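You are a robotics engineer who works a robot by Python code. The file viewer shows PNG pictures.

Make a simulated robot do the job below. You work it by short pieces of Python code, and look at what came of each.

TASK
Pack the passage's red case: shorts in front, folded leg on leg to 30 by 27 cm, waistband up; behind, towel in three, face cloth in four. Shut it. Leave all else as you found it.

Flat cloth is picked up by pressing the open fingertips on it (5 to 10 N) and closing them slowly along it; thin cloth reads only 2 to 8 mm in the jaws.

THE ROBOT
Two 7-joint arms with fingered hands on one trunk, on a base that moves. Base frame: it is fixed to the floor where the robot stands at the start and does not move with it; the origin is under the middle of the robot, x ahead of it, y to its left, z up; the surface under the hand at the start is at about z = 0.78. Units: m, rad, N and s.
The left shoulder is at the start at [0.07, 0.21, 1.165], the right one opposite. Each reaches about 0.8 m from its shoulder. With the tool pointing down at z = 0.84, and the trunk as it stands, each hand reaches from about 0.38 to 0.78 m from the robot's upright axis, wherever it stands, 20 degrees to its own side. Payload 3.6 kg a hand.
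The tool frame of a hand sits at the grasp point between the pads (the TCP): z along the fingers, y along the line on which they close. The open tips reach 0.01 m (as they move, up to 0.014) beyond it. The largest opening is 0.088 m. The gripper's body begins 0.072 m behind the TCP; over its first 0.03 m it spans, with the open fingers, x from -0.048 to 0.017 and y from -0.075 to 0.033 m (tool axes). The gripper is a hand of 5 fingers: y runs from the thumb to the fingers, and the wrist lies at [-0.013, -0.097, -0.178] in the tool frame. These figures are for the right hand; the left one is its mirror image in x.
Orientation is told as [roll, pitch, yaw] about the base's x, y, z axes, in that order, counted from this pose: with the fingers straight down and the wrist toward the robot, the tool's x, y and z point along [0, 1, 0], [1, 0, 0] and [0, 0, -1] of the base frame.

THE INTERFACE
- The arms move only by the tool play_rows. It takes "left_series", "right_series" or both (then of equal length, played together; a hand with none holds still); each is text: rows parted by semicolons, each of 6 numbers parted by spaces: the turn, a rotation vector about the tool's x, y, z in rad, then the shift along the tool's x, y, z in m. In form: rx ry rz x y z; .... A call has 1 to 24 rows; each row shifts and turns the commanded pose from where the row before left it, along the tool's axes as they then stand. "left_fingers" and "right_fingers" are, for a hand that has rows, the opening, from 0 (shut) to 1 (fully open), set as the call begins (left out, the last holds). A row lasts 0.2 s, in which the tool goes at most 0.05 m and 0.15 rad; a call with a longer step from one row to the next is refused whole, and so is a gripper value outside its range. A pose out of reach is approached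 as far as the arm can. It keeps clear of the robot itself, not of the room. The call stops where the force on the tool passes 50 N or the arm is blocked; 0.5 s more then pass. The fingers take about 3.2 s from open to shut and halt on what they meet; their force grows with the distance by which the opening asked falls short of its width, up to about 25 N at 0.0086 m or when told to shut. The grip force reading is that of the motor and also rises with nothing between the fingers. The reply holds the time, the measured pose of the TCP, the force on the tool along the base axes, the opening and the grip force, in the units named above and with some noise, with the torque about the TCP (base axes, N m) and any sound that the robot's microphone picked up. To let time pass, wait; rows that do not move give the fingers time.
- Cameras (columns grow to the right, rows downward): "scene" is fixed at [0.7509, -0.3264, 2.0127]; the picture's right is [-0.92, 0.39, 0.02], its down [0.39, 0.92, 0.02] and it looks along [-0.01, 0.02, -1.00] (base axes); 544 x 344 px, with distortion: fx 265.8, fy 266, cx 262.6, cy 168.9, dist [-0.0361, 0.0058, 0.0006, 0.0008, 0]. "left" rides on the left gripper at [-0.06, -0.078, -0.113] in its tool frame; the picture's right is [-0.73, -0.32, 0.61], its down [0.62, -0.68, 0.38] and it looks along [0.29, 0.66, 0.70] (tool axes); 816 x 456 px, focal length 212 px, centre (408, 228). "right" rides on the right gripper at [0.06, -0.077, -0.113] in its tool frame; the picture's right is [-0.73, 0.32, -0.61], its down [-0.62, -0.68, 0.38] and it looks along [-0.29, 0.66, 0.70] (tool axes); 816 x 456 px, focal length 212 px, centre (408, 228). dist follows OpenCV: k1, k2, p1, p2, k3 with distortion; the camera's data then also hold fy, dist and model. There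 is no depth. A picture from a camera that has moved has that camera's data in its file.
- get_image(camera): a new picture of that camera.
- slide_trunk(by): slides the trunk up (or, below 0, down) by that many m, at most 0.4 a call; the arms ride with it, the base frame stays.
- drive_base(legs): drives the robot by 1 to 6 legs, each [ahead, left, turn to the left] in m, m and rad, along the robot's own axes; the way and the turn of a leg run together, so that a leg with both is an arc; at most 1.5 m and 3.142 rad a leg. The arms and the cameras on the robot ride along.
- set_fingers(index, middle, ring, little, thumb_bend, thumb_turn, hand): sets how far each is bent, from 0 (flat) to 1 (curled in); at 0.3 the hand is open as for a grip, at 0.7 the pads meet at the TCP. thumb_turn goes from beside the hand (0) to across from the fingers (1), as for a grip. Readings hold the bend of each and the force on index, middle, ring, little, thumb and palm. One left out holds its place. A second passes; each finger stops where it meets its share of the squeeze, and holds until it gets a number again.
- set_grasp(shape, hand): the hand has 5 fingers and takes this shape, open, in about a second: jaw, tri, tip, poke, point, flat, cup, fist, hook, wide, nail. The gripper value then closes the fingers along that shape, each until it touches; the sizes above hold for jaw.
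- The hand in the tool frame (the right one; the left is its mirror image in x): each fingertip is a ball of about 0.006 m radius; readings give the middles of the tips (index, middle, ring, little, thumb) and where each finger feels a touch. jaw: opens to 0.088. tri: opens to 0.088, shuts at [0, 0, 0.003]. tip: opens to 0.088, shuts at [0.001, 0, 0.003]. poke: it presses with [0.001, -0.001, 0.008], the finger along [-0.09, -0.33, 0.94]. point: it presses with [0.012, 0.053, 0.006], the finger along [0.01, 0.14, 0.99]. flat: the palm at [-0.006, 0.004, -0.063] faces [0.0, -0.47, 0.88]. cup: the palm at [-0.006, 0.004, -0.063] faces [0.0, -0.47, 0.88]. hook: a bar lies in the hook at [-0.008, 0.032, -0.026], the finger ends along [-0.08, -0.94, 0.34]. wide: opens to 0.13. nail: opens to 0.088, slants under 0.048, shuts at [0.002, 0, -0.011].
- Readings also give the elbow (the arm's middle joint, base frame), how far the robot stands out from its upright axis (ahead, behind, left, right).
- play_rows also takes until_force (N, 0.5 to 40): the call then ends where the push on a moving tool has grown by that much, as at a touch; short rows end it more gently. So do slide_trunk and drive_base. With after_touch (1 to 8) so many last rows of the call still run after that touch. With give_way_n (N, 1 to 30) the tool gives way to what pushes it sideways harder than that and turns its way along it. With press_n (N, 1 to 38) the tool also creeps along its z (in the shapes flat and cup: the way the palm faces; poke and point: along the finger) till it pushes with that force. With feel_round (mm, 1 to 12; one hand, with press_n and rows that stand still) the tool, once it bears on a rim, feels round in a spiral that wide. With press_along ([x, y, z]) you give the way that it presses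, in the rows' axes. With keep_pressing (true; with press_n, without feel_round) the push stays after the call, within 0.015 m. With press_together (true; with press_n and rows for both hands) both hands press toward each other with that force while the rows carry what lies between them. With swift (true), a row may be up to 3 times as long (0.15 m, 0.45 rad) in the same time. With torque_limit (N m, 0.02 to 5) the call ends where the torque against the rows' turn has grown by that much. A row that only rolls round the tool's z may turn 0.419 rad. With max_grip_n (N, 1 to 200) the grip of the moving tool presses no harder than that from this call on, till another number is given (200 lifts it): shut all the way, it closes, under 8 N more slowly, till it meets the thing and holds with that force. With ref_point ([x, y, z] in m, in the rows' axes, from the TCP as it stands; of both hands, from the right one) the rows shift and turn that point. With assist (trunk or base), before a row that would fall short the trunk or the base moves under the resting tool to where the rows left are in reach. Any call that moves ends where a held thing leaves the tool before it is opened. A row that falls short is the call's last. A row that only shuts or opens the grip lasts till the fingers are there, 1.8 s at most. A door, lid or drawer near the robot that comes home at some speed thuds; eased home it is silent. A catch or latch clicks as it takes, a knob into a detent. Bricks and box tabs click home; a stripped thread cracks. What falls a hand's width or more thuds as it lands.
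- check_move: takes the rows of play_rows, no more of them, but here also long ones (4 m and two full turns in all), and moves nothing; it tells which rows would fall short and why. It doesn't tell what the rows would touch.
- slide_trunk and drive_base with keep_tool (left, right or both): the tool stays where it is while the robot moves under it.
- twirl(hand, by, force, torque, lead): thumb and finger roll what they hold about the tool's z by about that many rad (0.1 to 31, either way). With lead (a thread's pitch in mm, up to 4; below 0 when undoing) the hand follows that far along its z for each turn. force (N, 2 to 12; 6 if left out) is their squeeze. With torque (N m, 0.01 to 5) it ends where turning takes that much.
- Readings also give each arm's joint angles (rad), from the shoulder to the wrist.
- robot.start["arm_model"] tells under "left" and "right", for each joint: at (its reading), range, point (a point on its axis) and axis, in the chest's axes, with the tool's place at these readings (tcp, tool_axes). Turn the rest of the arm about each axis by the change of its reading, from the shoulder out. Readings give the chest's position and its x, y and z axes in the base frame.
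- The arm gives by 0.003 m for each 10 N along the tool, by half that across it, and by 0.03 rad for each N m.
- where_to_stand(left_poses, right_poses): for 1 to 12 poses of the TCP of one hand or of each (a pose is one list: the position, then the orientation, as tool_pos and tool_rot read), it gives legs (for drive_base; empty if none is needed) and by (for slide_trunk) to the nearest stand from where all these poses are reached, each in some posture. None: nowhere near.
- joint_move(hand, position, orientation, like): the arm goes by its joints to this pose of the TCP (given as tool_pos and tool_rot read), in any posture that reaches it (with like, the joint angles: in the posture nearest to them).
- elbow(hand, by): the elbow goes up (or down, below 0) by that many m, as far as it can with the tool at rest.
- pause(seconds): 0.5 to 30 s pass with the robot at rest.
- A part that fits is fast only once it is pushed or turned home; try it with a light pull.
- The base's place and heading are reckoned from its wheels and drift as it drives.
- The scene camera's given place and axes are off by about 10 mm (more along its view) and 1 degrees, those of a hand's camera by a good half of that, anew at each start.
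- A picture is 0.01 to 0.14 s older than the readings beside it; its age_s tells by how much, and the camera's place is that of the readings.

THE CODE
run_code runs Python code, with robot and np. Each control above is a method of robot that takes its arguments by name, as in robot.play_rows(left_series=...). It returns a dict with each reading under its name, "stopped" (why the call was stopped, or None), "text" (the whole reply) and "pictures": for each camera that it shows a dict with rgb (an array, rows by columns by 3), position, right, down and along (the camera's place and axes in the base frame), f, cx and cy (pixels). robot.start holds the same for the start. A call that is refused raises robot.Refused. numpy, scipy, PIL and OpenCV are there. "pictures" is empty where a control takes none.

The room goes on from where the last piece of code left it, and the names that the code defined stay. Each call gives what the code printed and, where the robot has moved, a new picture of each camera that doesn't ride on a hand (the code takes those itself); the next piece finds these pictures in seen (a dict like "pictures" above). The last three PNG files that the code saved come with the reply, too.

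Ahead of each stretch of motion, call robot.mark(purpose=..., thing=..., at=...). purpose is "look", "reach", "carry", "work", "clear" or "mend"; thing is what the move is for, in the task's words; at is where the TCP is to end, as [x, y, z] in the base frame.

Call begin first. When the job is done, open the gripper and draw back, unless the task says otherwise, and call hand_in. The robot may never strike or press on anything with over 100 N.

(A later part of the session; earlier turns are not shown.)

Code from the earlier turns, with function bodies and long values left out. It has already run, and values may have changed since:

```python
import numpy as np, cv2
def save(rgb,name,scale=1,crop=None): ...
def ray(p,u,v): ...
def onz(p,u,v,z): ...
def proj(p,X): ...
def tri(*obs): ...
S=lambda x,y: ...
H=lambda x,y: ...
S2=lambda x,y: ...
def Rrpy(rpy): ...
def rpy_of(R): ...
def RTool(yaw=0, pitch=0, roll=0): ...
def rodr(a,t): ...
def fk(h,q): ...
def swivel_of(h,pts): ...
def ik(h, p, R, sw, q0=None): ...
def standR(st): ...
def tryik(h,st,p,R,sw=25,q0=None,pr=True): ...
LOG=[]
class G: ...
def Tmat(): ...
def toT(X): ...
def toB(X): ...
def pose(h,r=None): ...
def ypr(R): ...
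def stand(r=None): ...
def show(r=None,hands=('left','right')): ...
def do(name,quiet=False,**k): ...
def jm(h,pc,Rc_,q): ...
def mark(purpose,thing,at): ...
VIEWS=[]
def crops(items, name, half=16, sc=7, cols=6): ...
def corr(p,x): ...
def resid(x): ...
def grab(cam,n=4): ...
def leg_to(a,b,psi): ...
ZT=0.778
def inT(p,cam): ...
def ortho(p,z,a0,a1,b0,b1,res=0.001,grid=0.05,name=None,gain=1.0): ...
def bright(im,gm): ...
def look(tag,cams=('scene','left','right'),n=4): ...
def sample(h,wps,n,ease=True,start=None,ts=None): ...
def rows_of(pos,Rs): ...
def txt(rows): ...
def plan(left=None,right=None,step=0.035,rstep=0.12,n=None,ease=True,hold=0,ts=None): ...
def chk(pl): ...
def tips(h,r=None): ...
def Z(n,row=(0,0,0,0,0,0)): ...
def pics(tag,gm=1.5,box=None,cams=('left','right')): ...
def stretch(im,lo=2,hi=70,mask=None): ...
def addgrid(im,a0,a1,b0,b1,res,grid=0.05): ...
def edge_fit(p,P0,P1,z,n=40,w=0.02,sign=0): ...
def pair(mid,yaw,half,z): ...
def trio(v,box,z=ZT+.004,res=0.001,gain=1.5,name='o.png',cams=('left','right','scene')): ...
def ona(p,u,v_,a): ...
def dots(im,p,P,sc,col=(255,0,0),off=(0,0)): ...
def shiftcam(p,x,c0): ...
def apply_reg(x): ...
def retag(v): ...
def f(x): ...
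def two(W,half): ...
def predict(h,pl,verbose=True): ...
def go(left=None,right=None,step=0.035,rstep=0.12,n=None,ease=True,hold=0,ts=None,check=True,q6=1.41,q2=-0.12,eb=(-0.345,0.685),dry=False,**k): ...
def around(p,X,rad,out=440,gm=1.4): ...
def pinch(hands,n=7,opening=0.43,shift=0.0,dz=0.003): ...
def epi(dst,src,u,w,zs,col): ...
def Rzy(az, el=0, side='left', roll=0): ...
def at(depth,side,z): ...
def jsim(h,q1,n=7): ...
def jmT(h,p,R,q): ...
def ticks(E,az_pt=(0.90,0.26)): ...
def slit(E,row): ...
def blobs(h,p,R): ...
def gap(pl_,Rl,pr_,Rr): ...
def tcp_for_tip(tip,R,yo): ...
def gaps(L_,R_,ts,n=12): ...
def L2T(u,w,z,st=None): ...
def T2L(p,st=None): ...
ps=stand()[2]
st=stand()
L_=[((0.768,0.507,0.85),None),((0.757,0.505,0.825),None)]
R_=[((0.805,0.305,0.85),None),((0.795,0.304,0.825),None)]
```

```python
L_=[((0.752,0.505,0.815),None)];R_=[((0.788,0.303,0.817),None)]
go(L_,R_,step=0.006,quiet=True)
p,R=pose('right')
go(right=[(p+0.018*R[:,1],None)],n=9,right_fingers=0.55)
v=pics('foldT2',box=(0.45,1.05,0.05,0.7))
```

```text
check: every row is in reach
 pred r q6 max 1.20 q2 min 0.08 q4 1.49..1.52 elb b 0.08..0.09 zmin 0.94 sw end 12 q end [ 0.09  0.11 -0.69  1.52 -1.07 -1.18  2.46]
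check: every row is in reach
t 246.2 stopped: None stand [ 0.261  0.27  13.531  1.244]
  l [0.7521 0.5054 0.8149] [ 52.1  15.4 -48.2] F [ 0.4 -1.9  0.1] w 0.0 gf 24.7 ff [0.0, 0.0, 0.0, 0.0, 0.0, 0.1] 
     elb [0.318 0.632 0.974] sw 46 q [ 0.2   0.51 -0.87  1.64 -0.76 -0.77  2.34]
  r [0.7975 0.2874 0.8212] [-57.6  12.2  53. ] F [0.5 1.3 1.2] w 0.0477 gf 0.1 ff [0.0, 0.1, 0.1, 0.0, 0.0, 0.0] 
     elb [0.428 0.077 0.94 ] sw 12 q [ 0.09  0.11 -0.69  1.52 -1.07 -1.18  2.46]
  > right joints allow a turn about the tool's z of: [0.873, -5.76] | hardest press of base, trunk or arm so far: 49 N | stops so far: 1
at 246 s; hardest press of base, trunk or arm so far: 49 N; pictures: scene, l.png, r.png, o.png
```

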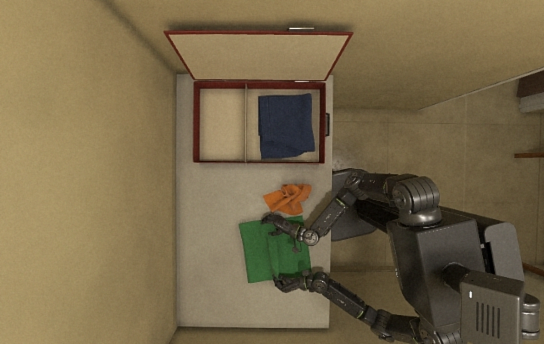

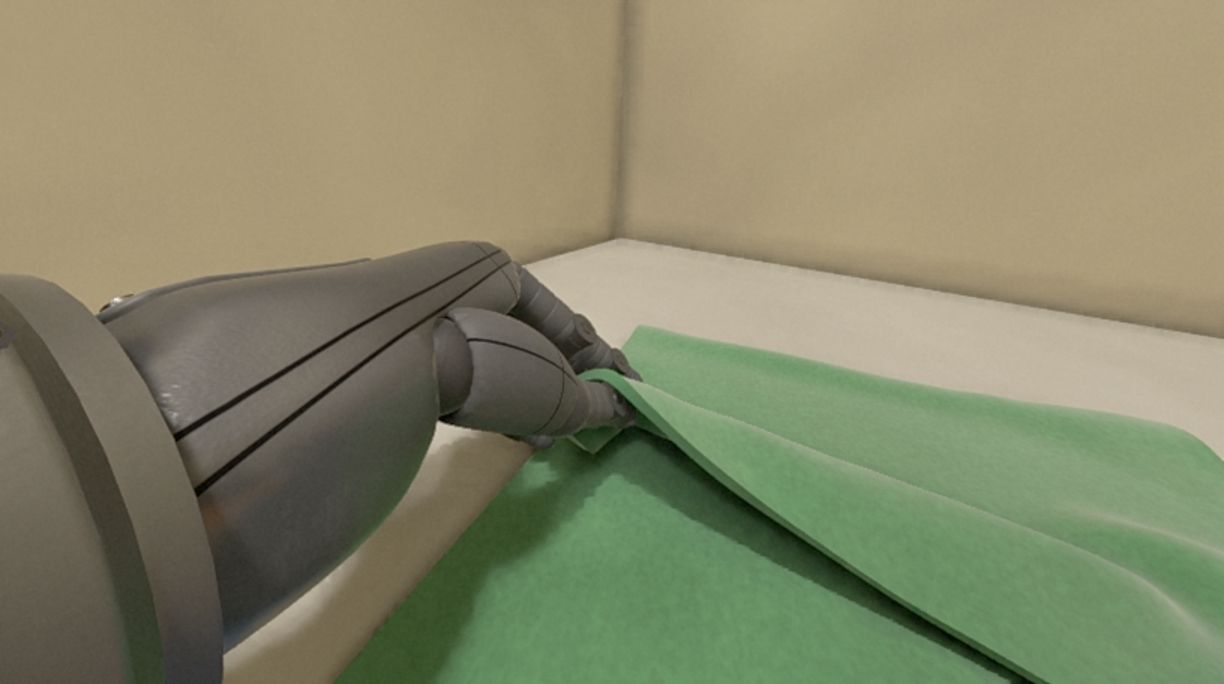

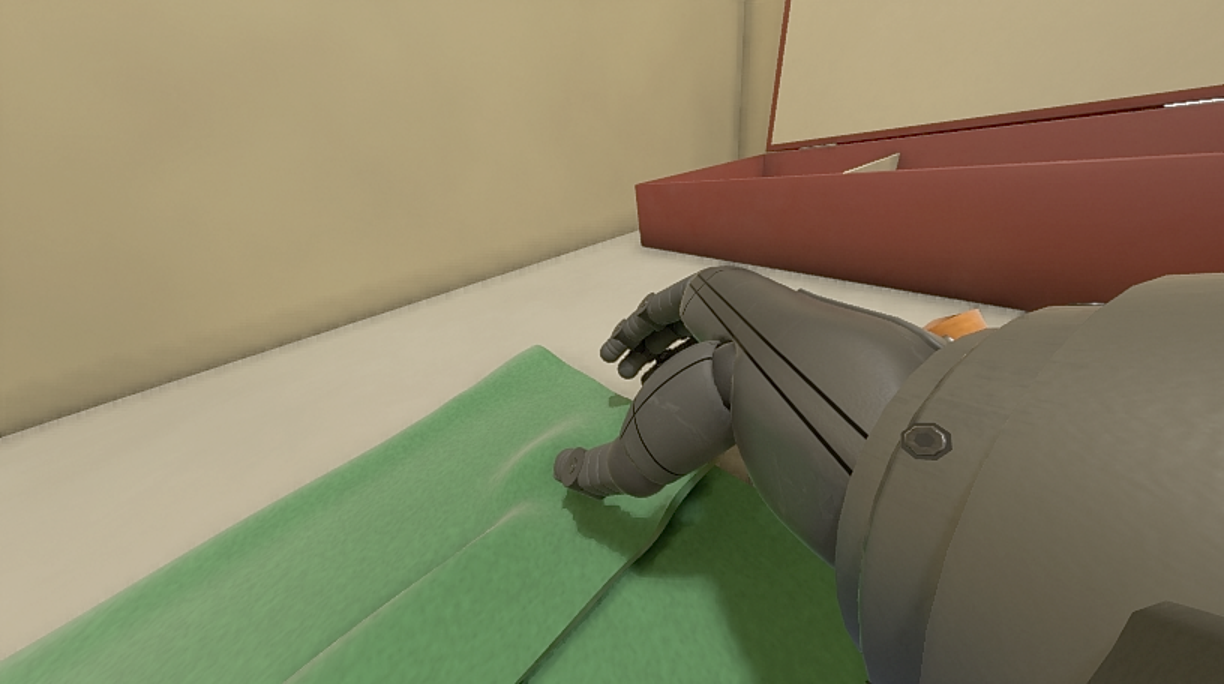

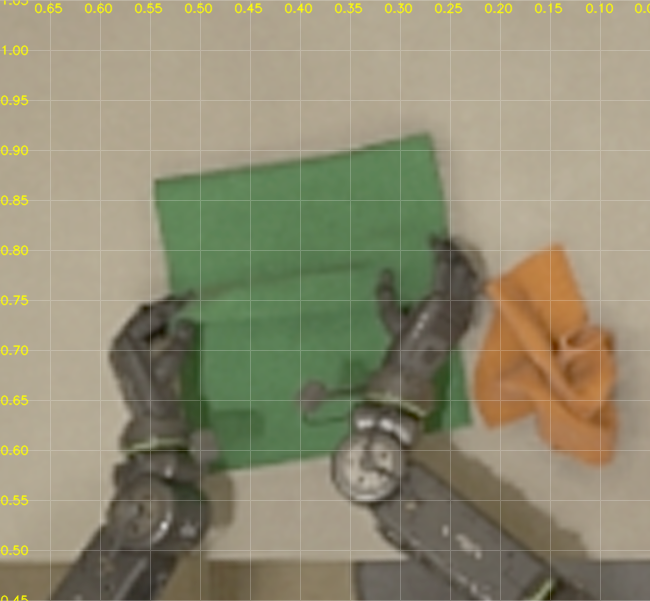

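```python
mark('clear','towel',(0.72,0.42,0.9))
p,R=pose('left');pr,Rr=pose('right')
go(left=[(p+np.array([-0.004,0.004,0.006]),None)],n=6,left_fingers=0.45,quiet=True)
p,R=pose('left')
go(left=[(p-0.035*R[:,2]+np.array([-0.012,0.005,-0.008]),None),((0.715,0.525,0.90),None)],right=[(pr+np.array([0,0,0.03]),None),((0.77,0.265,0.90),None)],step=0.016,ts=np.array([.45,1]),right_fingers=0.45)
v=pics('foldT3',box=(0.45,1.05,0.05,0.7))
```

```text
check: every row is in reach
 pred l q6 max 0.95 q2 min 0.56 q4 1.71..2.04 elb b 0.64..0.68 zmin 0.98 sw end 54 q end [ 0.16  0.72 -0.83  2.04 -0.54 -0.95  2.17]
 pred r q6 max 1.31 q2 min 0.11 q4 1.54..1.91 elb b 0.05..0.08 zmin 0.94 sw end 11 q end [-0.    0.18 -0.67  1.91 -0.99 -1.31  2.2 ]
check: every row is in reach
t 250.4 stopped: None stand [ 0.261  0.27  13.531  1.243]
  l [0.715  0.5249 0.9003] [ 52.1  15.4 -48.2] F [-0.2 -1.6 -1.1] w 0.0399 gf 0.0 ff [0.1, 0.0, 0.0, 0.0, 0.0, 0.1] 
     elb [0.292 0.685 1.006] sw 54 q [ 0.16  0.73 -0.84  2.04 -0.53 -0.95  2.18]
  r [0.7702 0.2655 0.8998] [-57.6  12.2  52.9] F [0.1 1.  0.6] w 0.0382 gf 0.1 ff [0.0, 0.0, 0.0, 0.1, 0.0, 0.0] 
     elb [0.404 0.052 0.938] sw 10 q [-0.01  0.17 -0.65  1.91 -1.   -1.3   2.19]
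  > left joints allow a turn about the tool's z of: [2.967, -0.698] | right joints allow a turn about the tool's z of: [0.524, -3.491] | hardest press of base, trunk or arm so far: 49 N | stops so far: 1
at 250 s; hardest press of base, trunk or arm so far: 49 N; pictures: scene, l.png, r.png, o.png
```

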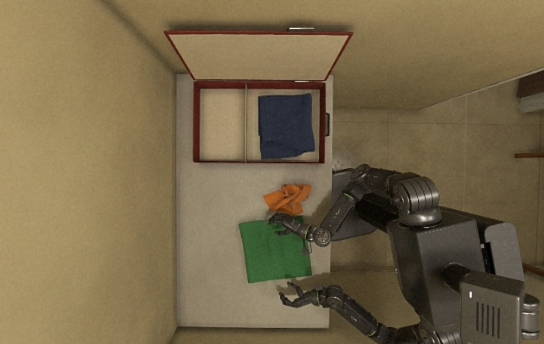

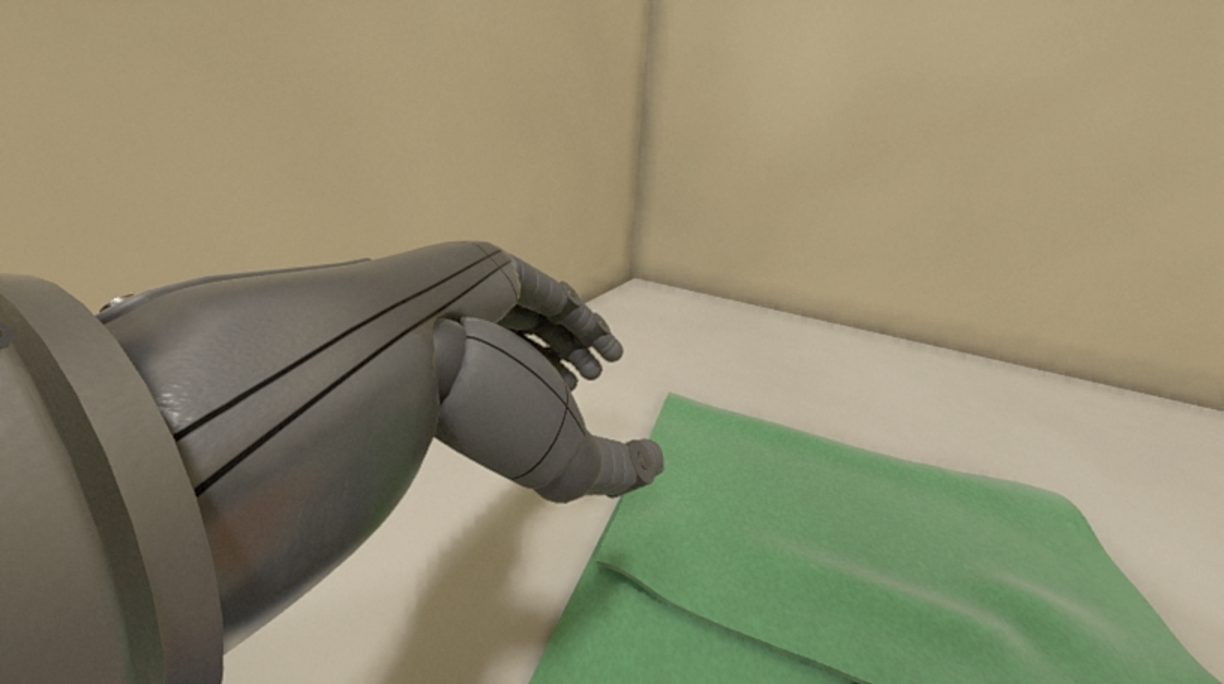

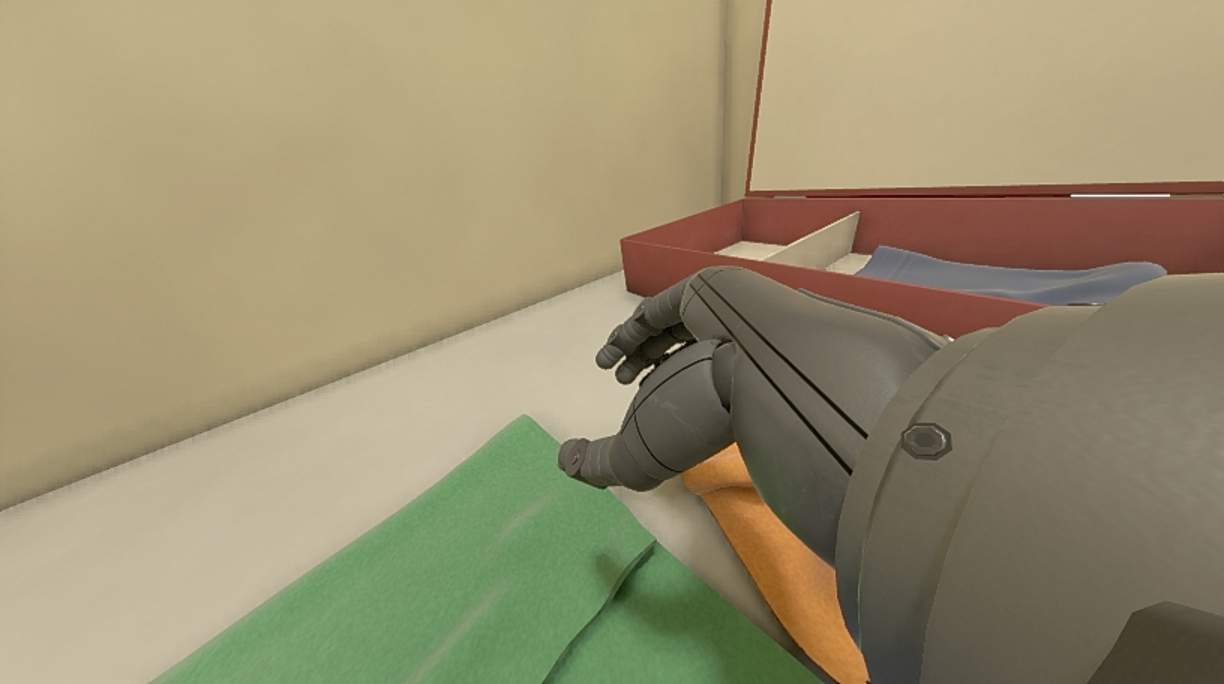

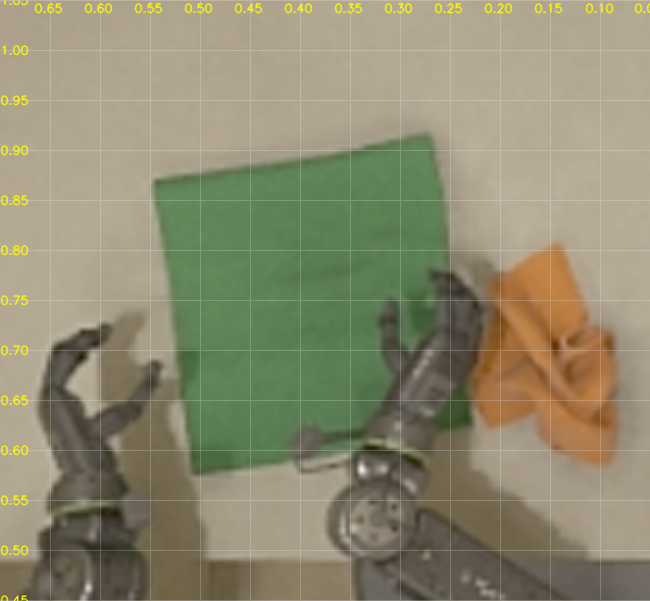

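```python
trio(v,(0.55,1.0,0.15,0.6),z=0.786,res=0.0008,gain=1.2)
for c,uv in (('left',H(598,563)),('left',H(700,617)),('left',H(860,682)),('right',H(655,541)),('right',H(600,612)),('right',H(545,680)),('left',H(669,394)),('right',H(524,416))): print(c,onz(v[c],*uv,0.787))
st2=(0.15,0.295,9,1.243)
RQ={}
for h,p,sw in (('left',L2T(0.47,0.10,0.88,st2),18),('right',L2T(0.47,-0.10,0.88,st2),25)):
    q,e,P=tryik(h,st2,p,RTool(9,6),sw);RQ[h]=q;jsim(h,q,5)
    tryik(h,st2,L2T(0.475,0.10*(1 if h=='left' else -1),0.792,st2),RTool(9,0),sw,q);tryik(h,st2,L2T(0.70,0.10*(1 if h=='left' else -1),0.81,st2),RTool(9,0),sw,q)
```

```text
left [0.7034 0.5225 0.787 ]
left [0.7108 0.465  0.787 ]
left [0.7272 0.3958 0.787 ]
right [0.7532 0.2591 0.787 ]
right [0.7455 0.3058 0.787 ]
right [0.7405 0.3408 0.787 ]
left [0.8718 0.5497 0.787 ]
right [0.9228 0.2776 0.787 ]
l [0.599 0.467 0.88 ] err 0.000 sw 18 elb [0.23 0.58 0.95] wr [0.48 0.46 1.05] q [ 0.12  0.23 -0.51  2.04 -0.13 -1.39  0.57]
   tcp [0.713 0.525 0.902] elb [0.29 0.69 1.01] q2 0.73
   tcp [0.718 0.519 0.897] elb [0.3  0.66 0.99] q2 0.60
   tcp [0.716 0.509 0.891] elb [0.31 0.63 0.97] q2 0.48
   tcp [0.707 0.495 0.884] elb [0.32 0.59 0.96] q2 0.36
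   tcp [0.695 0.477 0.88 ] elb [0.32 0.56 0.95] q2 0.23
l [0.604 0.468 0.792] err 0.000 sw 18 elb [0.23 0.57 0.95] wr [0.51 0.47 0.97] q [ 0.11  0.21 -0.52  1.76 -0.1  -1.2   0.59]
l [0.826 0.503 0.81 ] err 0.001 sw 18 elb [0.46 0.51 1.11] wr [0.73 0.5  0.99] q [ 1.03 -0.15 -0.19  0.19 -0.11 -0.6   0.32]
r [0.63 0.27 0.88] err 0.000 sw 23 elb [0.33 0.03 0.95] wr [0.52 0.24 1.05] q [ 0.16  0.3  -0.58  2.04 -0.1  -1.39  0.66]
   tcp [0.769 0.265 0.902] elb [0.4  0.05 0.94] q2 0.17
   tcp [0.769 0.268 0.886] elb [0.42 0.05 0.94] q2 0.20
   tcp [0.763 0.273 0.877] elb [0.43 0.04 0.94] q2 0.24
   tcp [0.753 0.278 0.875] elb [0.45 0.03 0.95] q2 0.27
   tcp [0.741 0.282 0.88 ] elb [0.46 0.02 0.95] q2 0.30
r [0.635 0.271 0.792] err 0.000 sw 25 elb [0.33 0.04 0.95] wr [0.54 0.24 0.97] q [ 0.16  0.29 -0.61  1.76 -0.06 -1.21  0.69]
r [0.857 0.306 0.81 ] err 0.001 sw 25 elb [0.51 0.19 1.11] wr [0.76 0.28 0.99] q [ 1.03 -0.13 -0.4   0.19  0.07 -0.6   0.36]
at 250 s; hardest press of base, trunk or arm so far: 49 N; pictures: o.png
```

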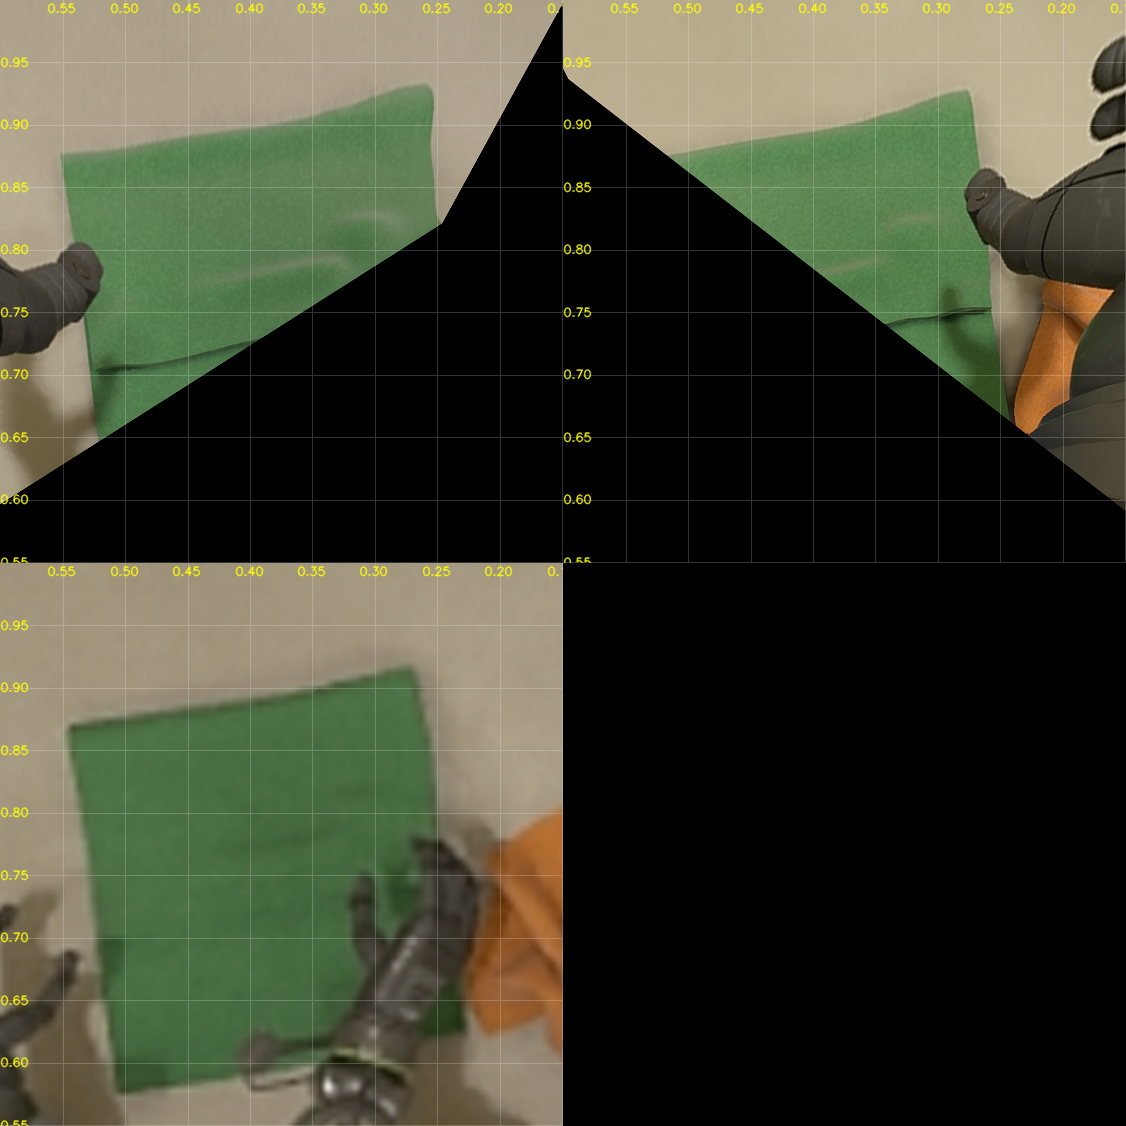

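```python
mark('work','towel',(0.85,0.40,0.795))
for h,p,sw in (('left',(0.795,0.487,0.865),20),('right',(0.827,0.30,0.865),35)):
    q,e,P=tryik(h,stand(),p,RTool(10,4),sw);jsim(h,q,5);RQ[h]=(p,RTool(10,4),q)
    assert e<0.002
for h in ('left','right'): jmT(h,*RQ[h])
go(left=[((0.797,0.487,0.802),RTool(9,0))],right=[((0.829,0.30,0.802),RTool(9,0))],step=0.015,left_fingers=0.4,right_fingers=0.4,quiet=True)
r=do('play_rows',left_series=Z(2,(0,0,0,0,0,0.002))+'; '+Z(6),right_series=Z(2,(0,0,0,0,0,0.002))+'; '+Z(6),press_n=2.5)
assert not r['stopped']
```

```text
l [0.795 0.487 0.865] err 0.000 sw 20 elb [0.41 0.55 0.97] wr [0.69 0.48 1.04] q [ 0.4   0.15 -0.5   1.6   0.01 -1.24  0.47]
   tcp [0.713 0.525 0.902] elb [0.29 0.69 1.01] q2 0.73
   tcp [0.746 0.536 0.89 ] elb [0.32 0.66 0.99] q2 0.58
   tcp [0.769 0.535 0.878] elb [0.35 0.62 0.98] q2 0.44
   tcp [0.785 0.519 0.869] elb [0.38 0.59 0.97] q2 0.29
   tcp [0.795 0.487 0.865] elb [0.41 0.55 0.97] q2 0.15
r [0.827 0.3   0.865] err 0.000 sw 35 elb [0.54 0.04 0.99] wr [0.72 0.27 1.04] q [ 0.47  0.32 -0.71  1.67  0.05 -1.3   0.79]
   tcp [0.769 0.265 0.902] elb [0.4  0.05 0.94] q2 0.17
   tcp [0.788 0.282 0.878] elb [0.44 0.05 0.94] q2 0.21
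   tcp [0.803 0.293 0.863] elb [0.48 0.05 0.95] q2 0.24
   tcp [0.815 0.298 0.858] elb [0.51 0.04 0.97] q2 0.28
   tcp [0.827 0.3   0.865] elb [0.54 0.04 0.99] q2 0.32
t 252.5 stopped: None stand [ 0.262  0.269 13.525  1.243]
  l [0.7948 0.4866 0.8654] [10.  4.  0.] F [-0.5  0.4 -0.7] w 0.0397 gf 0.0 ff [0.1, 0.0, 0.0, 0.0, 0.1, 0.1] 
     elb [0.411 0.569 0.977] sw 25 q [ 0.42  0.2  -0.56  1.62  0.04 -1.24  0.54]
  r [0.7702 0.265  0.8996] [-57.6  12.1  52.9] F [0.4 1.1 0.4] w 0.0382 gf 0.0 ff [0.0, 0.1, 0.0, 0.1, 0.0, 0.0] 
     elb [0.403 0.052 0.938] sw 10 q [-0.01  0.17 -0.65  1.91 -1.   -1.3   2.2 ]
  > hardest press of base, trunk or arm so far: 49 N | stops so far: 1
t 254.9 stopped: None stand [ 0.262  0.269 13.531  1.243]
  l [0.7949 0.4864 0.8655] [ 9.9  4.1 -0.1] F [-0.2  0.2 -0.8] w 0.0397 gf 0.0 ff [0.0, 0.0, 0.1, 0.0, 0.0, 0.0] 
     elb [0.411 0.569 0.976] sw 25 q [ 0.42  0.2  -0.56  1.62  0.04 -1.25  0.53]
  r [0.8268 0.2997 0.865 ] [ 9.9  4.1 -0.1] F [-0.9  0.2  0.7] w 0.0384 gf 0.0 ff [0.0, 0.0, 0.0, 0.1, 0.0, 0.0] 
     elb [0.546 0.036 0.99 ] sw 36 q [ 0.48  0.34 -0.73  1.69  0.05 -1.31  0.82]
  > hardest press of base, trunk or arm so far: 49 N | stops so far: 1
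check: every row is in reach
t 258.9 stopped: None stand [ 0.262  0.269 13.531  1.243]
  l [0.7967 0.4874 0.7968] [9.3 0.2 0.1] F [0.  1.  2.6] w 0.0336 gf 0.1 ff [0.1, 0.0, 0.0, 0.0, 0.1, 0.1] 
     elb [0.416 0.569 0.98 ] sw 29 q [ 0.45  0.2  -0.64  1.39  0.08 -1.08  0.57]
  r [0.8285 0.3005 0.7973] [ 8.9 -0.2 -0.1] F [-0.5  0.   1.3] w 0.0361 gf 0.0 ff [0.0, 0.0, 0.1, 0.0, 0.0, 0.0] 
     elb [0.54  0.053 0.984] sw 35 q [ 0.46  0.28 -0.74  1.46  0.04 -1.17  0.83]
  > left joints allow a turn about the tool's z of: [1.571, -0.873] | right joints allow a turn about the tool's z of: [0.524, -1.92] | hardest press of base, trunk or arm so far: 49 N | stops so far: 1
at 259 s; hardest press of base, trunk or arm so far: 49 N; pictures: scene
```

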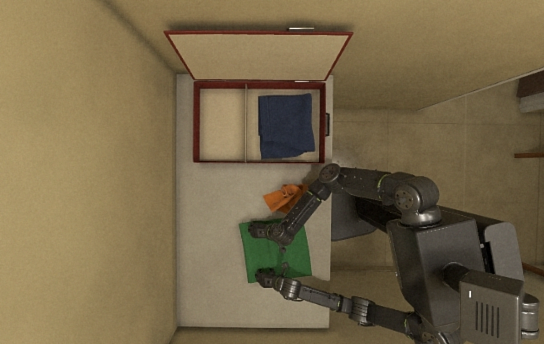

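```python
import inspect
show()
```

```text
t 258.9 stopped: None stand [ 0.262  0.269 13.531  1.243]
  l [0.7967 0.4874 0.7968] [9.3 0.2 0.1] F [0.  1.  2.6] w 0.0336 gf 0.1 ff [0.1, 0.0, 0.0, 0.0, 0.1, 0.1] 
     elb [0.416 0.569 0.98 ] sw 29 q [ 0.45  0.2  -0.64  1.39  0.08 -1.08  0.57]
  r [0.8285 0.3005 0.7973] [ 8.9 -0.2 -0.1] F [-0.5  0.   1.3] w 0.0361 gf 0.0 ff [0.0, 0.0, 0.1, 0.0, 0.0, 0.0] 
     elb [0.54  0.053 0.984] sw 35 q [ 0.46  0.28 -0.74  1.46  0.04 -1.17  0.83]
  > left joints allow a turn about the tool's z of: [1.571, -0.873] | right joints allow a turn about the tool's z of: [0.524, -1.92] | hardest press of base, trunk or arm so far: 49 N | stops so far: 1
at 259 s; hardest press of base, trunk or arm so far: 49 N; pictures: none, as the robot has not moved
```

```python
v=pics('flap0',1.5,(0.5,1.15,-0.05,0.65))
```

```text
at 259 s; hardest press of base, trunk or arm so far: 49 N; pictures: l.png, r.png, o.png
```

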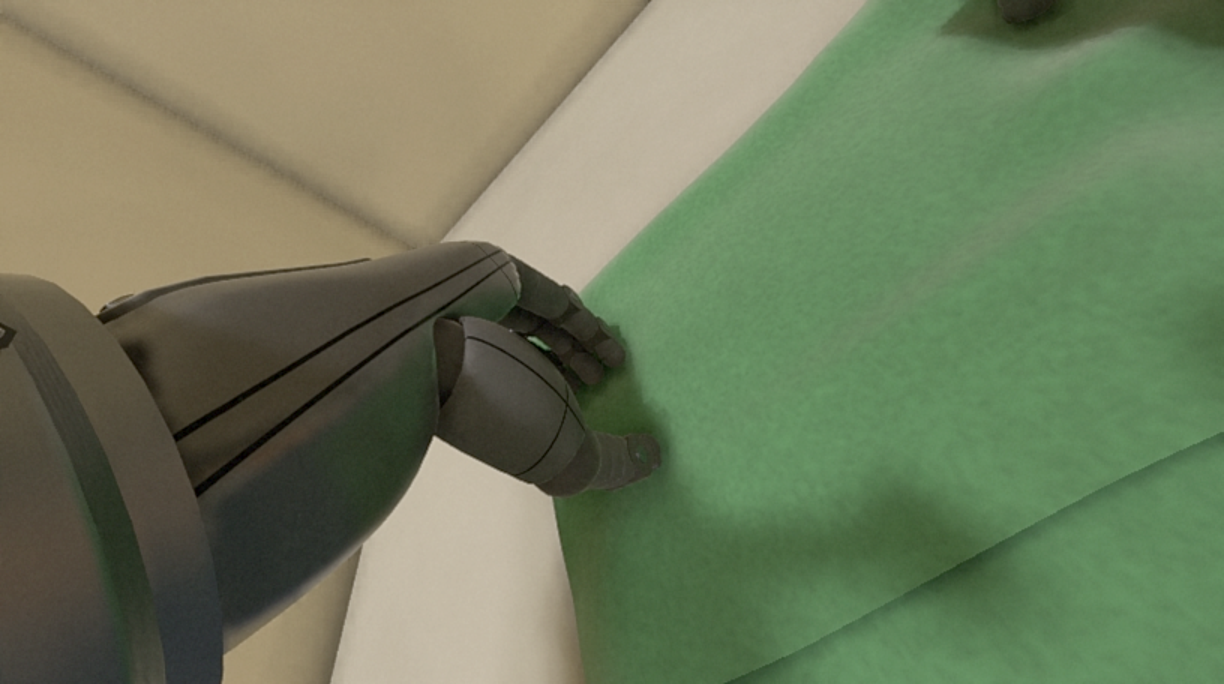

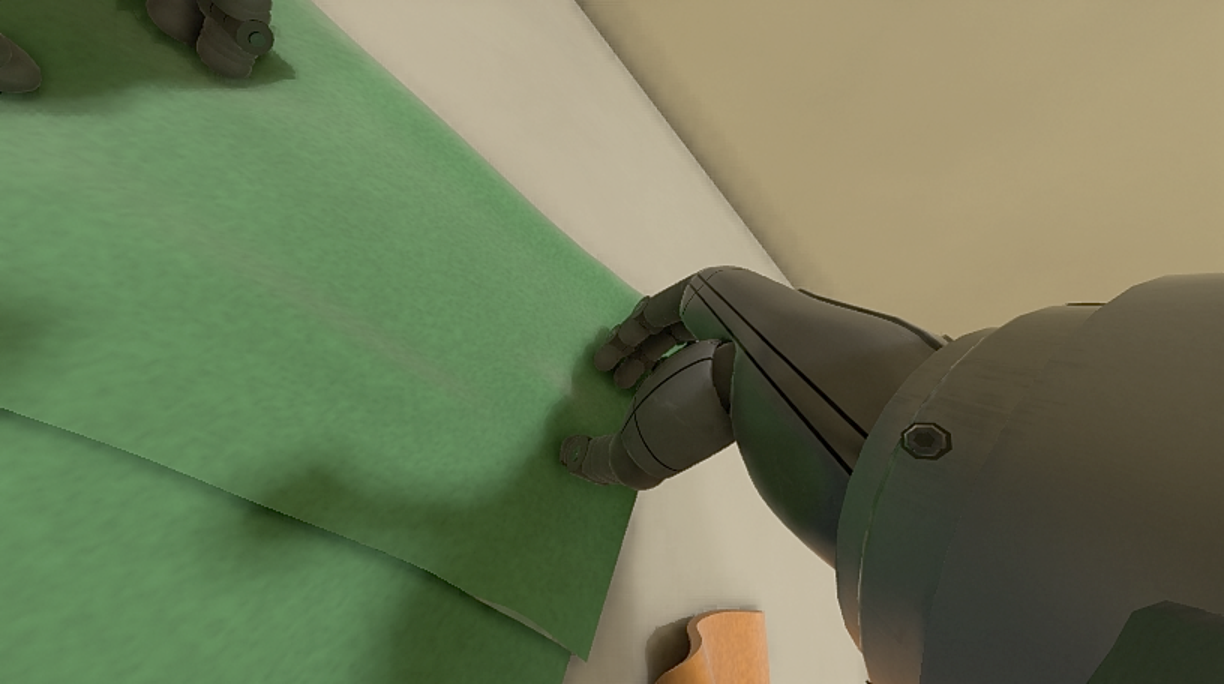

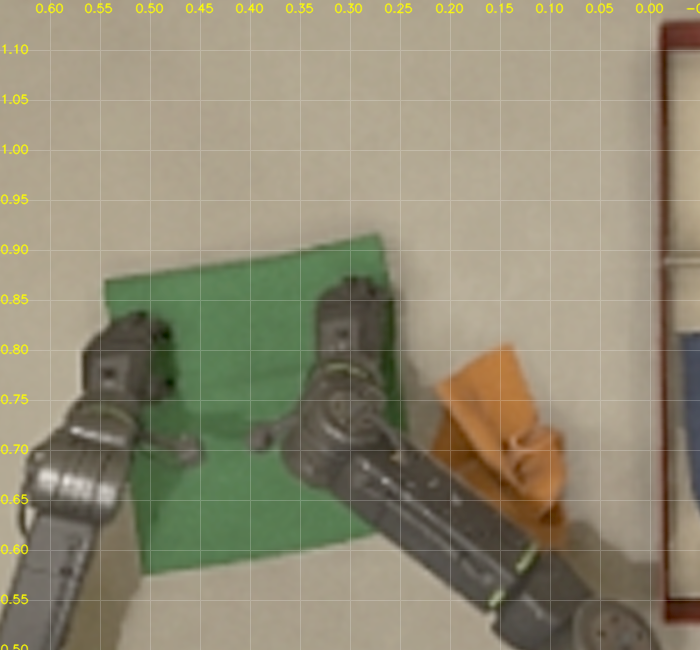

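```python
mark('work','towel',(0.829,0.493,0.797))
s=Z(9,(0,0,0,0,0.0036,0))+'; '+Z(2)
r=do('play_rows',left_series=s,right_series=s,press_n=2.5)
v=pics('flap1',1.5,(0.5,1.15,-0.05,0.65))
trio(v,(0.55,1.0,0.18,0.6),z=ZT+0.008,name='t.png')
```

```text
t 261.7 stopped: None stand [ 0.262  0.269 13.525  1.243]
  l [0.8289 0.4923 0.7965] [9.3 0.2 0.1] F [-0.3  0.6  2.2] w 0.0239 gf 0.4 ff [0.1, 0.0, 0.0, 0.0, 0.1, 0.0] 
     elb [0.445 0.558 0.994] sw 28 q [ 0.55  0.15 -0.63  1.22  0.11 -1.02  0.53]
  r [0.8608 0.3056 0.7965] [ 8.9 -0.2 -0.1] F [-1.1  0.4  2.6] w 0.0275 gf 0.9 ff [0.1, 0.0, 0.0, 0.1, 0.1, 0.0] 
     elb [0.559 0.072 0.995] sw 35 q [ 0.54  0.23 -0.73  1.3   0.08 -1.1   0.78]
  > left joints allow a turn about the tool's z of: [1.222, -1.047] | right joints allow a turn about the tool's z of: [0.873, -1.571] | hardest press of base, trunk or arm so far: 49 N | stops so far: 1
at 262 s; hardest press of base, trunk or arm so far: 49 N; pictures: scene, r.png, o.png, t.png
```

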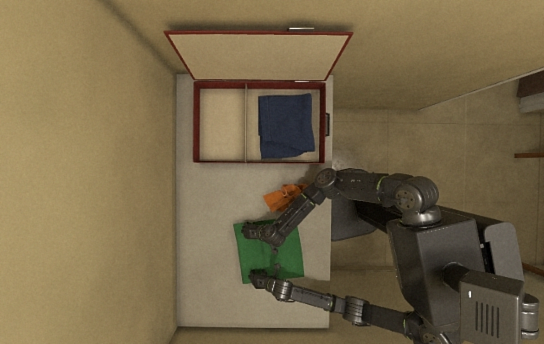

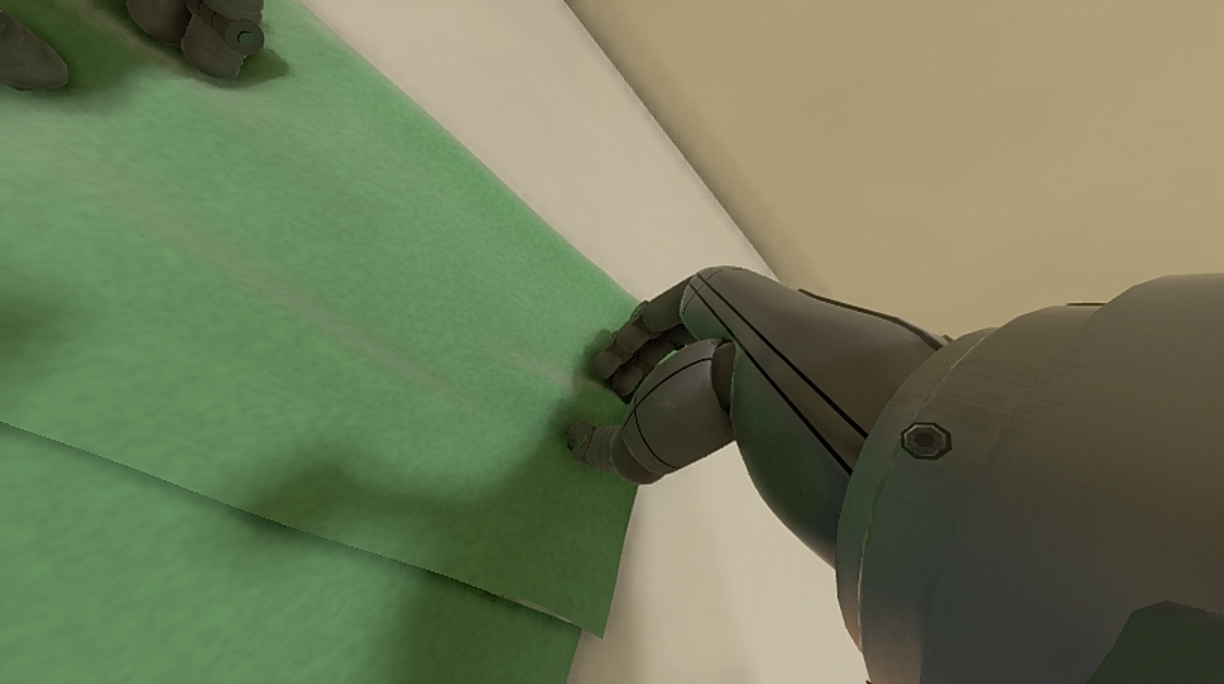

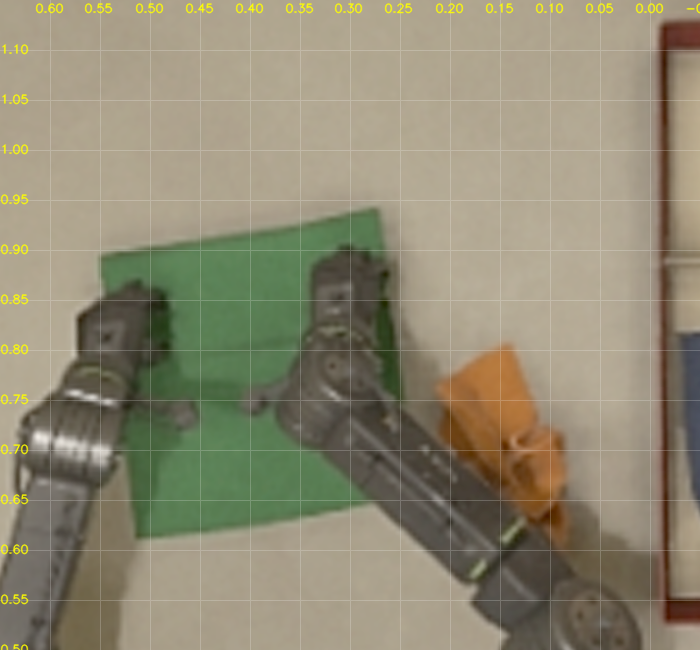

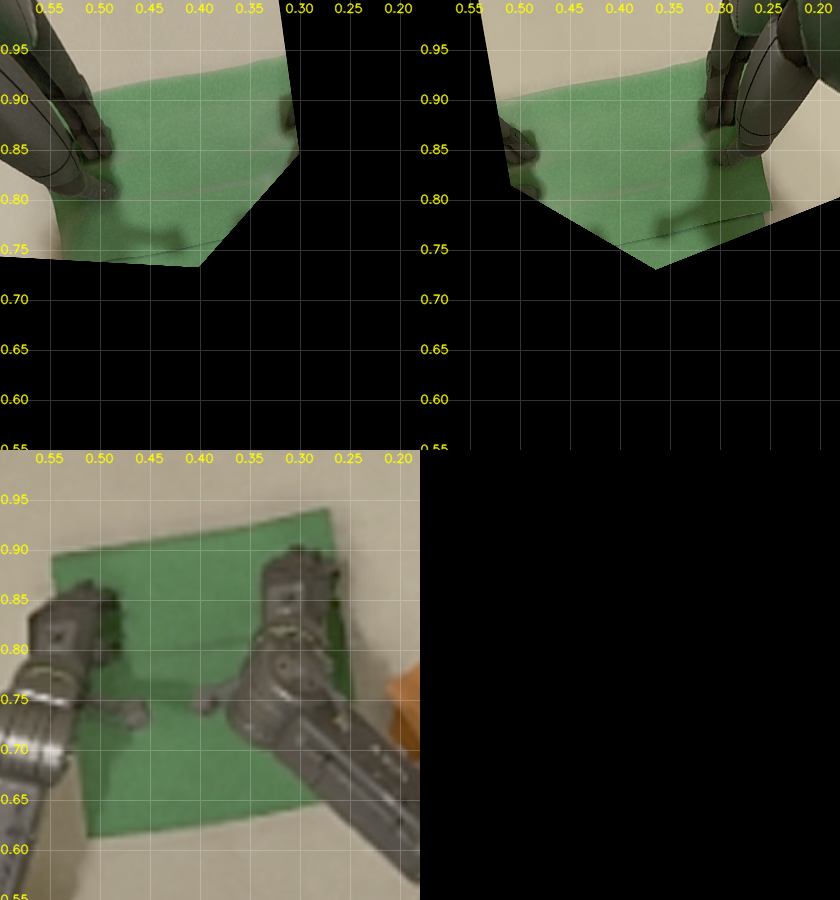

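```python
BC=-0.183
for st in [(0.42,0.0,-14,1.30),(0.42,-0.04,-10,1.30),(0.42,-0.04,-10,1.36)]:
    print(st)
    for h in ('left','right'):
        for a,z,p in [(1.05,1.16,45),(1.06,1.04,30),(0.93,0.91,15),(1.04,0.81,10)]:
            P=pair((a,BC),0,0.095,z)[0 if h=='left' else 1]
            tryik(h,st,P,RTool(0,p),sw=30 if h=='left' else 12)
for k,kw,r in LOG:
    if k=='drive_base': print(kw,r['stopped'],r['stands out'],np.round(stand(r),3))
```

```text
(0.42, 0.0, -14, 1.3)
l [ 1.05  -0.088  1.16 ] err 0.000 sw 30 elb [0.74 0.15 1.08] wr [ 0.86 -0.08  1.22] q [ 0.68  0.12 -0.73  1.78 -0.6  -1.34  0.92]
l [ 1.06  -0.088  1.04 ] err 0.000 sw 30 elb [0.73 0.16 1.06] wr [ 0.89 -0.08  1.15] q [ 0.62  0.13 -0.74  1.56 -0.45 -1.27  1.  ]
l [ 0.93  -0.088  0.91 ] err 0.000 sw 26 elb [0.66 0.19 1.02] wr [ 0.79 -0.08  1.06] q [ 0.36  0.17 -0.88  1.69 -0.44 -1.39  1.14]
l [ 1.04  -0.088  0.81 ] err 0.000 sw 30 elb [0.72 0.12 1.06] wr [ 0.91 -0.08  0.97] q [ 0.61 -0.   -0.79  0.86 -0.35 -0.88  1.2 ]
r [ 1.05  -0.278  1.16 ] err 0.000 sw 12 elb [ 0.61 -0.29  1.06] wr [ 0.86 -0.29  1.22] q [ 0.57  0.11 -0.21  1.72  0.21 -0.81  0.04]
r [ 1.06  -0.278  1.04 ] err 0.000 sw 12 elb [ 0.61 -0.28  1.05] wr [ 0.89 -0.29  1.15] q [ 0.55  0.09 -0.24  1.46  0.21 -0.81  0.  ]
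r [ 0.93  -0.278  0.91 ] err 0.000 sw 12 elb [ 0.5  -0.28  1.01] wr [ 0.79 -0.29  1.06] q [ 0.17  0.14 -0.19  1.71  0.21 -0.94 -0.03]
r [ 1.04  -0.278  0.81 ] err 0.000 sw 12 elb [ 0.64 -0.26  1.08] wr [ 0.91 -0.29  0.97] q [ 0.68 -0.   -0.28  0.62  0.31 -0.46 -0.17]
(0.42, -0.04, -10, 1.3)
l [ 1.05  -0.088  1.16 ] err 0.000 sw 30 elb [0.73 0.14 1.07] wr [ 0.86 -0.08  1.22] q [ 0.66  0.14 -0.72  1.82 -0.55 -1.29  0.88]
l [ 1.06  -0.088  1.04 ] err 0.000 sw 30 elb [0.72 0.15 1.06] wr [ 0.89 -0.08  1.15] q [ 0.61  0.15 -0.73  1.6  -0.41 -1.23  0.95]
l [ 0.93  -0.088  0.91 ] err 0.000 sw 30 elb [0.65 0.18 1.02] wr [ 0.79 -0.08  1.06] q [ 0.36  0.23 -0.91  1.74 -0.38 -1.36  1.12]
l [ 1.04  -0.088  0.81 ] err 0.000 sw 30 elb [0.7  0.11 1.06] wr [ 0.91 -0.08  0.97] q [ 0.58  0.02 -0.78  0.91 -0.31 -0.85  1.12]
r [ 1.05  -0.278  1.16 ] err 0.000 sw 12 elb [ 0.62 -0.32  1.05] wr [ 0.86 -0.29  1.22] q [ 0.52  0.11 -0.22  1.81  0.08 -0.86  0.14]
r [ 1.06  -0.278  1.04 ] err 0.000 sw 12 elb [ 0.61 -0.31  1.04] wr [ 0.89 -0.29  1.15] q [ 0.49  0.1  -0.24  1.56  0.1  -0.86  0.11]
r [ 0.93  -0.278  0.91 ] err 0.000 sw 12 elb [ 0.5  -0.31  1.  ] wr [ 0.79 -0.29  1.06] q [ 0.11  0.15 -0.22  1.79  0.1  -0.96  0.09]
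r [ 1.04  -0.278  0.81 ] err 0.000 sw 12 elb [ 0.63 -0.29  1.06] wr [ 0.91 -0.29  0.97] q [ 0.56  0.02 -0.28  0.82  0.15 -0.54  0.03]
(0.42, -0.04, -10, 1.36)
l [ 1.05  -0.088  1.16 ] err 0.000 sw 30 elb [0.71 0.15 1.11] wr [ 0.86 -0.08  1.22] q [ 0.57  0.17 -0.76  1.74 -0.65 -1.18  1.01]
l [ 1.06  -0.088  1.04 ] err 0.000 sw 30 elb [0.7  0.15 1.11] wr [ 0.89 -0.08  1.15] q [ 0.55  0.14 -0.76  1.47 -0.5  -1.09  1.07]
l [ 0.93  -0.088  0.91 ] err 0.000 sw 30 elb [0.64 0.18 1.08] wr [ 0.79 -0.08  1.06] q [ 0.33  0.21 -0.94  1.56 -0.45 -1.2   1.24]
l [ 1.04  -0.088  0.81 ] err 0.000 sw 30 elb [0.72 0.05 1.15] wr [ 0.91 -0.08  0.97] q [ 0.72 -0.17 -0.79  0.3  -0.58 -0.52  1.44]
r [ 1.05  -0.278  1.16 ] err 0.000 sw 12 elb [ 0.59 -0.31  1.09] wr [ 0.86 -0.29  1.22] q [ 0.41  0.12 -0.23  1.73  0.06 -0.69  0.15]
r [ 1.06  -0.278  1.04 ] err 0.000 sw 12 elb [ 0.6  -0.31  1.1 ] wr [ 0.89 -0.29  1.15] q [ 0.44  0.09 -0.25  1.44  0.09 -0.68  0.11]
r [ 0.93  -0.278  0.91 ] err 0.000 sw 12 elb [ 0.5  -0.3   1.06] wr [ 0.79 -0.29  1.06] q [ 0.09  0.14 -0.23  1.6   0.09 -0.75  0.09]
r [ 1.04  -0.278  0.81 ] err 0.009 sw 12 elb [ 0.68 -0.27  1.16] wr [ 0.91 -0.29  0.97] q [ 0.77 -0.1   0.18  0.19  0.21 -0.16 -0.52]
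{'legs': [[0.501363744268395, 0.13419693198551688, -0.19208621771904294]]} None [0.66, 0.27, 0.34, 0.36] [ 0.448  0.274 10.959  1.234]
{'legs': [[-0.2245819602136423, 0.04962804798294998, 0.0]]} None [0.61, 0.27, 0.37, 0.35] [ 0.219  0.279 11.244  1.234]
{'legs': [[-0.06562996945463481, 0.027142349002687697, 0.0]], 'until_force': 6} None [0.61, 0.27, 0.36, 0.28] [ 0.148  0.293 11.239  1.234]
{'legs': [[-0.06450226352584207, 0.009458223937020293, 0.0]], 'until_force': 6} None [0.61, 0.27, 0.37, 0.28] [ 0.084  0.291 11.257  1.234]
{'legs': [[0.16547948460665957, -0.12672877072753763, 0.2660109088520764]]} None [0.66, 0.27, 0.33, 0.41] [ 0.281  0.224 26.506  1.234]
{'legs': [[-0.05325014780487739, -0.19290636742481204, 0.6106223789675961]]} None [0.66, 0.27, 0.29, 0.41] [ 0.375  0.053 61.46   1.29 ]
{'legs': [[-0.11236241688501647, 0.07321250521622885, -1.308471477442072]]} None [0.64, 0.27, 0.27, 0.42] [  0.253   0.068 -13.492   1.394]
{'legs': [[0.0404467791625809, 0.16760971242301267, 0.3749712129341394]]} None [0.62, 0.27, 0.4, 0.38] [0.3   0.236 7.765 1.394]
{'legs': [[-0.19352628958377596, 0.019660763103331837, 0.28355554960376333]]} None [0.59, 0.27, 0.44, 0.35] [ 0.11   0.201 24.157  1.393]
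{'legs': [[-0.27167267650222227, 0.16478831008347827, -0.19473397387977032]]} None [0.59, 0.27, 0.41, 0.35] [-0.199  0.267 13.462  1.393]
{'legs': [[0.35966508886213594, -0.07826662076106052, 0.0]]} None [0.64, 0.27, 0.41, 0.32] [ 0.17   0.277 13.403  1.243]
{'legs': [[0.19119481285670667, -0.03701670973092294, 0.0]]} None [0.64, 0.27, 0.41, 0.32] [ 0.366  0.285 13.484  1.243]
{'legs': [[-0.10560320738748492, 0.009897605239442851, 0.0]]} None [0.59, 0.27, 0.42, 0.28] [ 0.263  0.27  13.531  1.243]
at 262 s; hardest press of base, trunk or arm so far: 49 N; pictures: none, as the robot has not moved
```

```python
v=VIEWS[-1]
# fold edge from the hand cameras
for cam,pts in (('right',[(330,25),(450,135),(560,232),(630,292)]),):
    print([onz(v[cam],*H(*p),ZT+0.008).round(3) for p in pts])
pl_,pr_=pose('left')[0],pose('right')[0]
d=np.array([np.cos(np.radians(9)),np.sin(np.radians(9)),0])
tl=pl_+d*0.042;tr=pr_+d*0.045
mark('reach','towel',(*tl[:2],0.802))
go(left=[(pl_+[0,0,0.016]+d*0.004,None),((*(tl[:2]-d[:2]*0.004),0.814),None),((*tl[:2],0.804),RTool(9))],
   right=[(pr_+[0,0,0.016]+d*0.004,None),((*(tr[:2]-d[:2]*0.004),0.814),None),((*tr[:2],0.804),RTool(9))],n=7,left_fingers=0.45,right_fingers=0.45)
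v=pics('fold_pre',1.5)
trio(v,(0.75,1.0,0.2,0.6),z=ZT+0.008,name='t.png',cams=('left','right'))
print(tips('left').round(3),tips('right').round(3))
```

```text
[array([0.904, 0.512, 0.786]), array([0.914, 0.45 , 0.786]), array([0.929, 0.379, 0.786]), array([0.942, 0.324, 0.786])]
 pred l q6 max 1.06 q2 min 0.08 q4 0.96..1.25 elb b 0.55..0.56 zmin 1.00 sw end 28 q end [ 0.69  0.08 -0.63  0.96  0.16 -0.93  0.47]
 pred r q6 max 1.14 q2 min 0.17 q4 1.07..1.33 elb b 0.07..0.10 zmin 1.00 sw end 35 q end [ 0.67  0.17 -0.72  1.07  0.13 -1.01  0.71]
check: every row is in reach
t 263.8 stopped: None stand [ 0.263  0.269 13.531  1.243]
  l [0.8705 0.4993 0.8023] [ 8.7 -0.1  0.1] F [-0.1  0.9  0.2] w 0.0367 gf 0.1 ff [0.1, 0.0, 0.0, 0.0, 0.1, 0.0] 
     elb [0.485 0.545 1.021] sw 28 q [ 0.69  0.08 -0.62  0.96  0.16 -0.93  0.46]
  r [0.9051 0.3127 0.8027] [9.  0.1 0.3] F [-0.6 -0.1  0.1] w 0.0393 gf 0.2 ff [0.1, 0.0, 0.0, 0.0, 0.0, 0.0] 
     elb [0.585 0.098 1.017] sw 35 q [ 0.67  0.17 -0.71  1.07  0.12 -1.01  0.71]
  > left joints allow a turn about the tool's z of: [0.873, -0.873] | right joints allow a turn about the tool's z of: [0.873, -1.222] | hardest press of base, trunk or arm so far: 49 N | stops so far: 1
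[[0.897 0.498 0.798]
 [0.895 0.512 0.799]
 [0.893 0.527 0.802]
 [0.893 0.539 0.813]
 [0.845 0.496 0.799]] [[0.93  0.322 0.8  ]
 [0.933 0.308 0.799]
 [0.934 0.294 0.803]
 [0.938 0.282 0.813]
 [0.879 0.309 0.802]]
at 264 s; hardest press of base, trunk or arm so far: 49 N; pictures: scene, l.png, r.png, t.png
```

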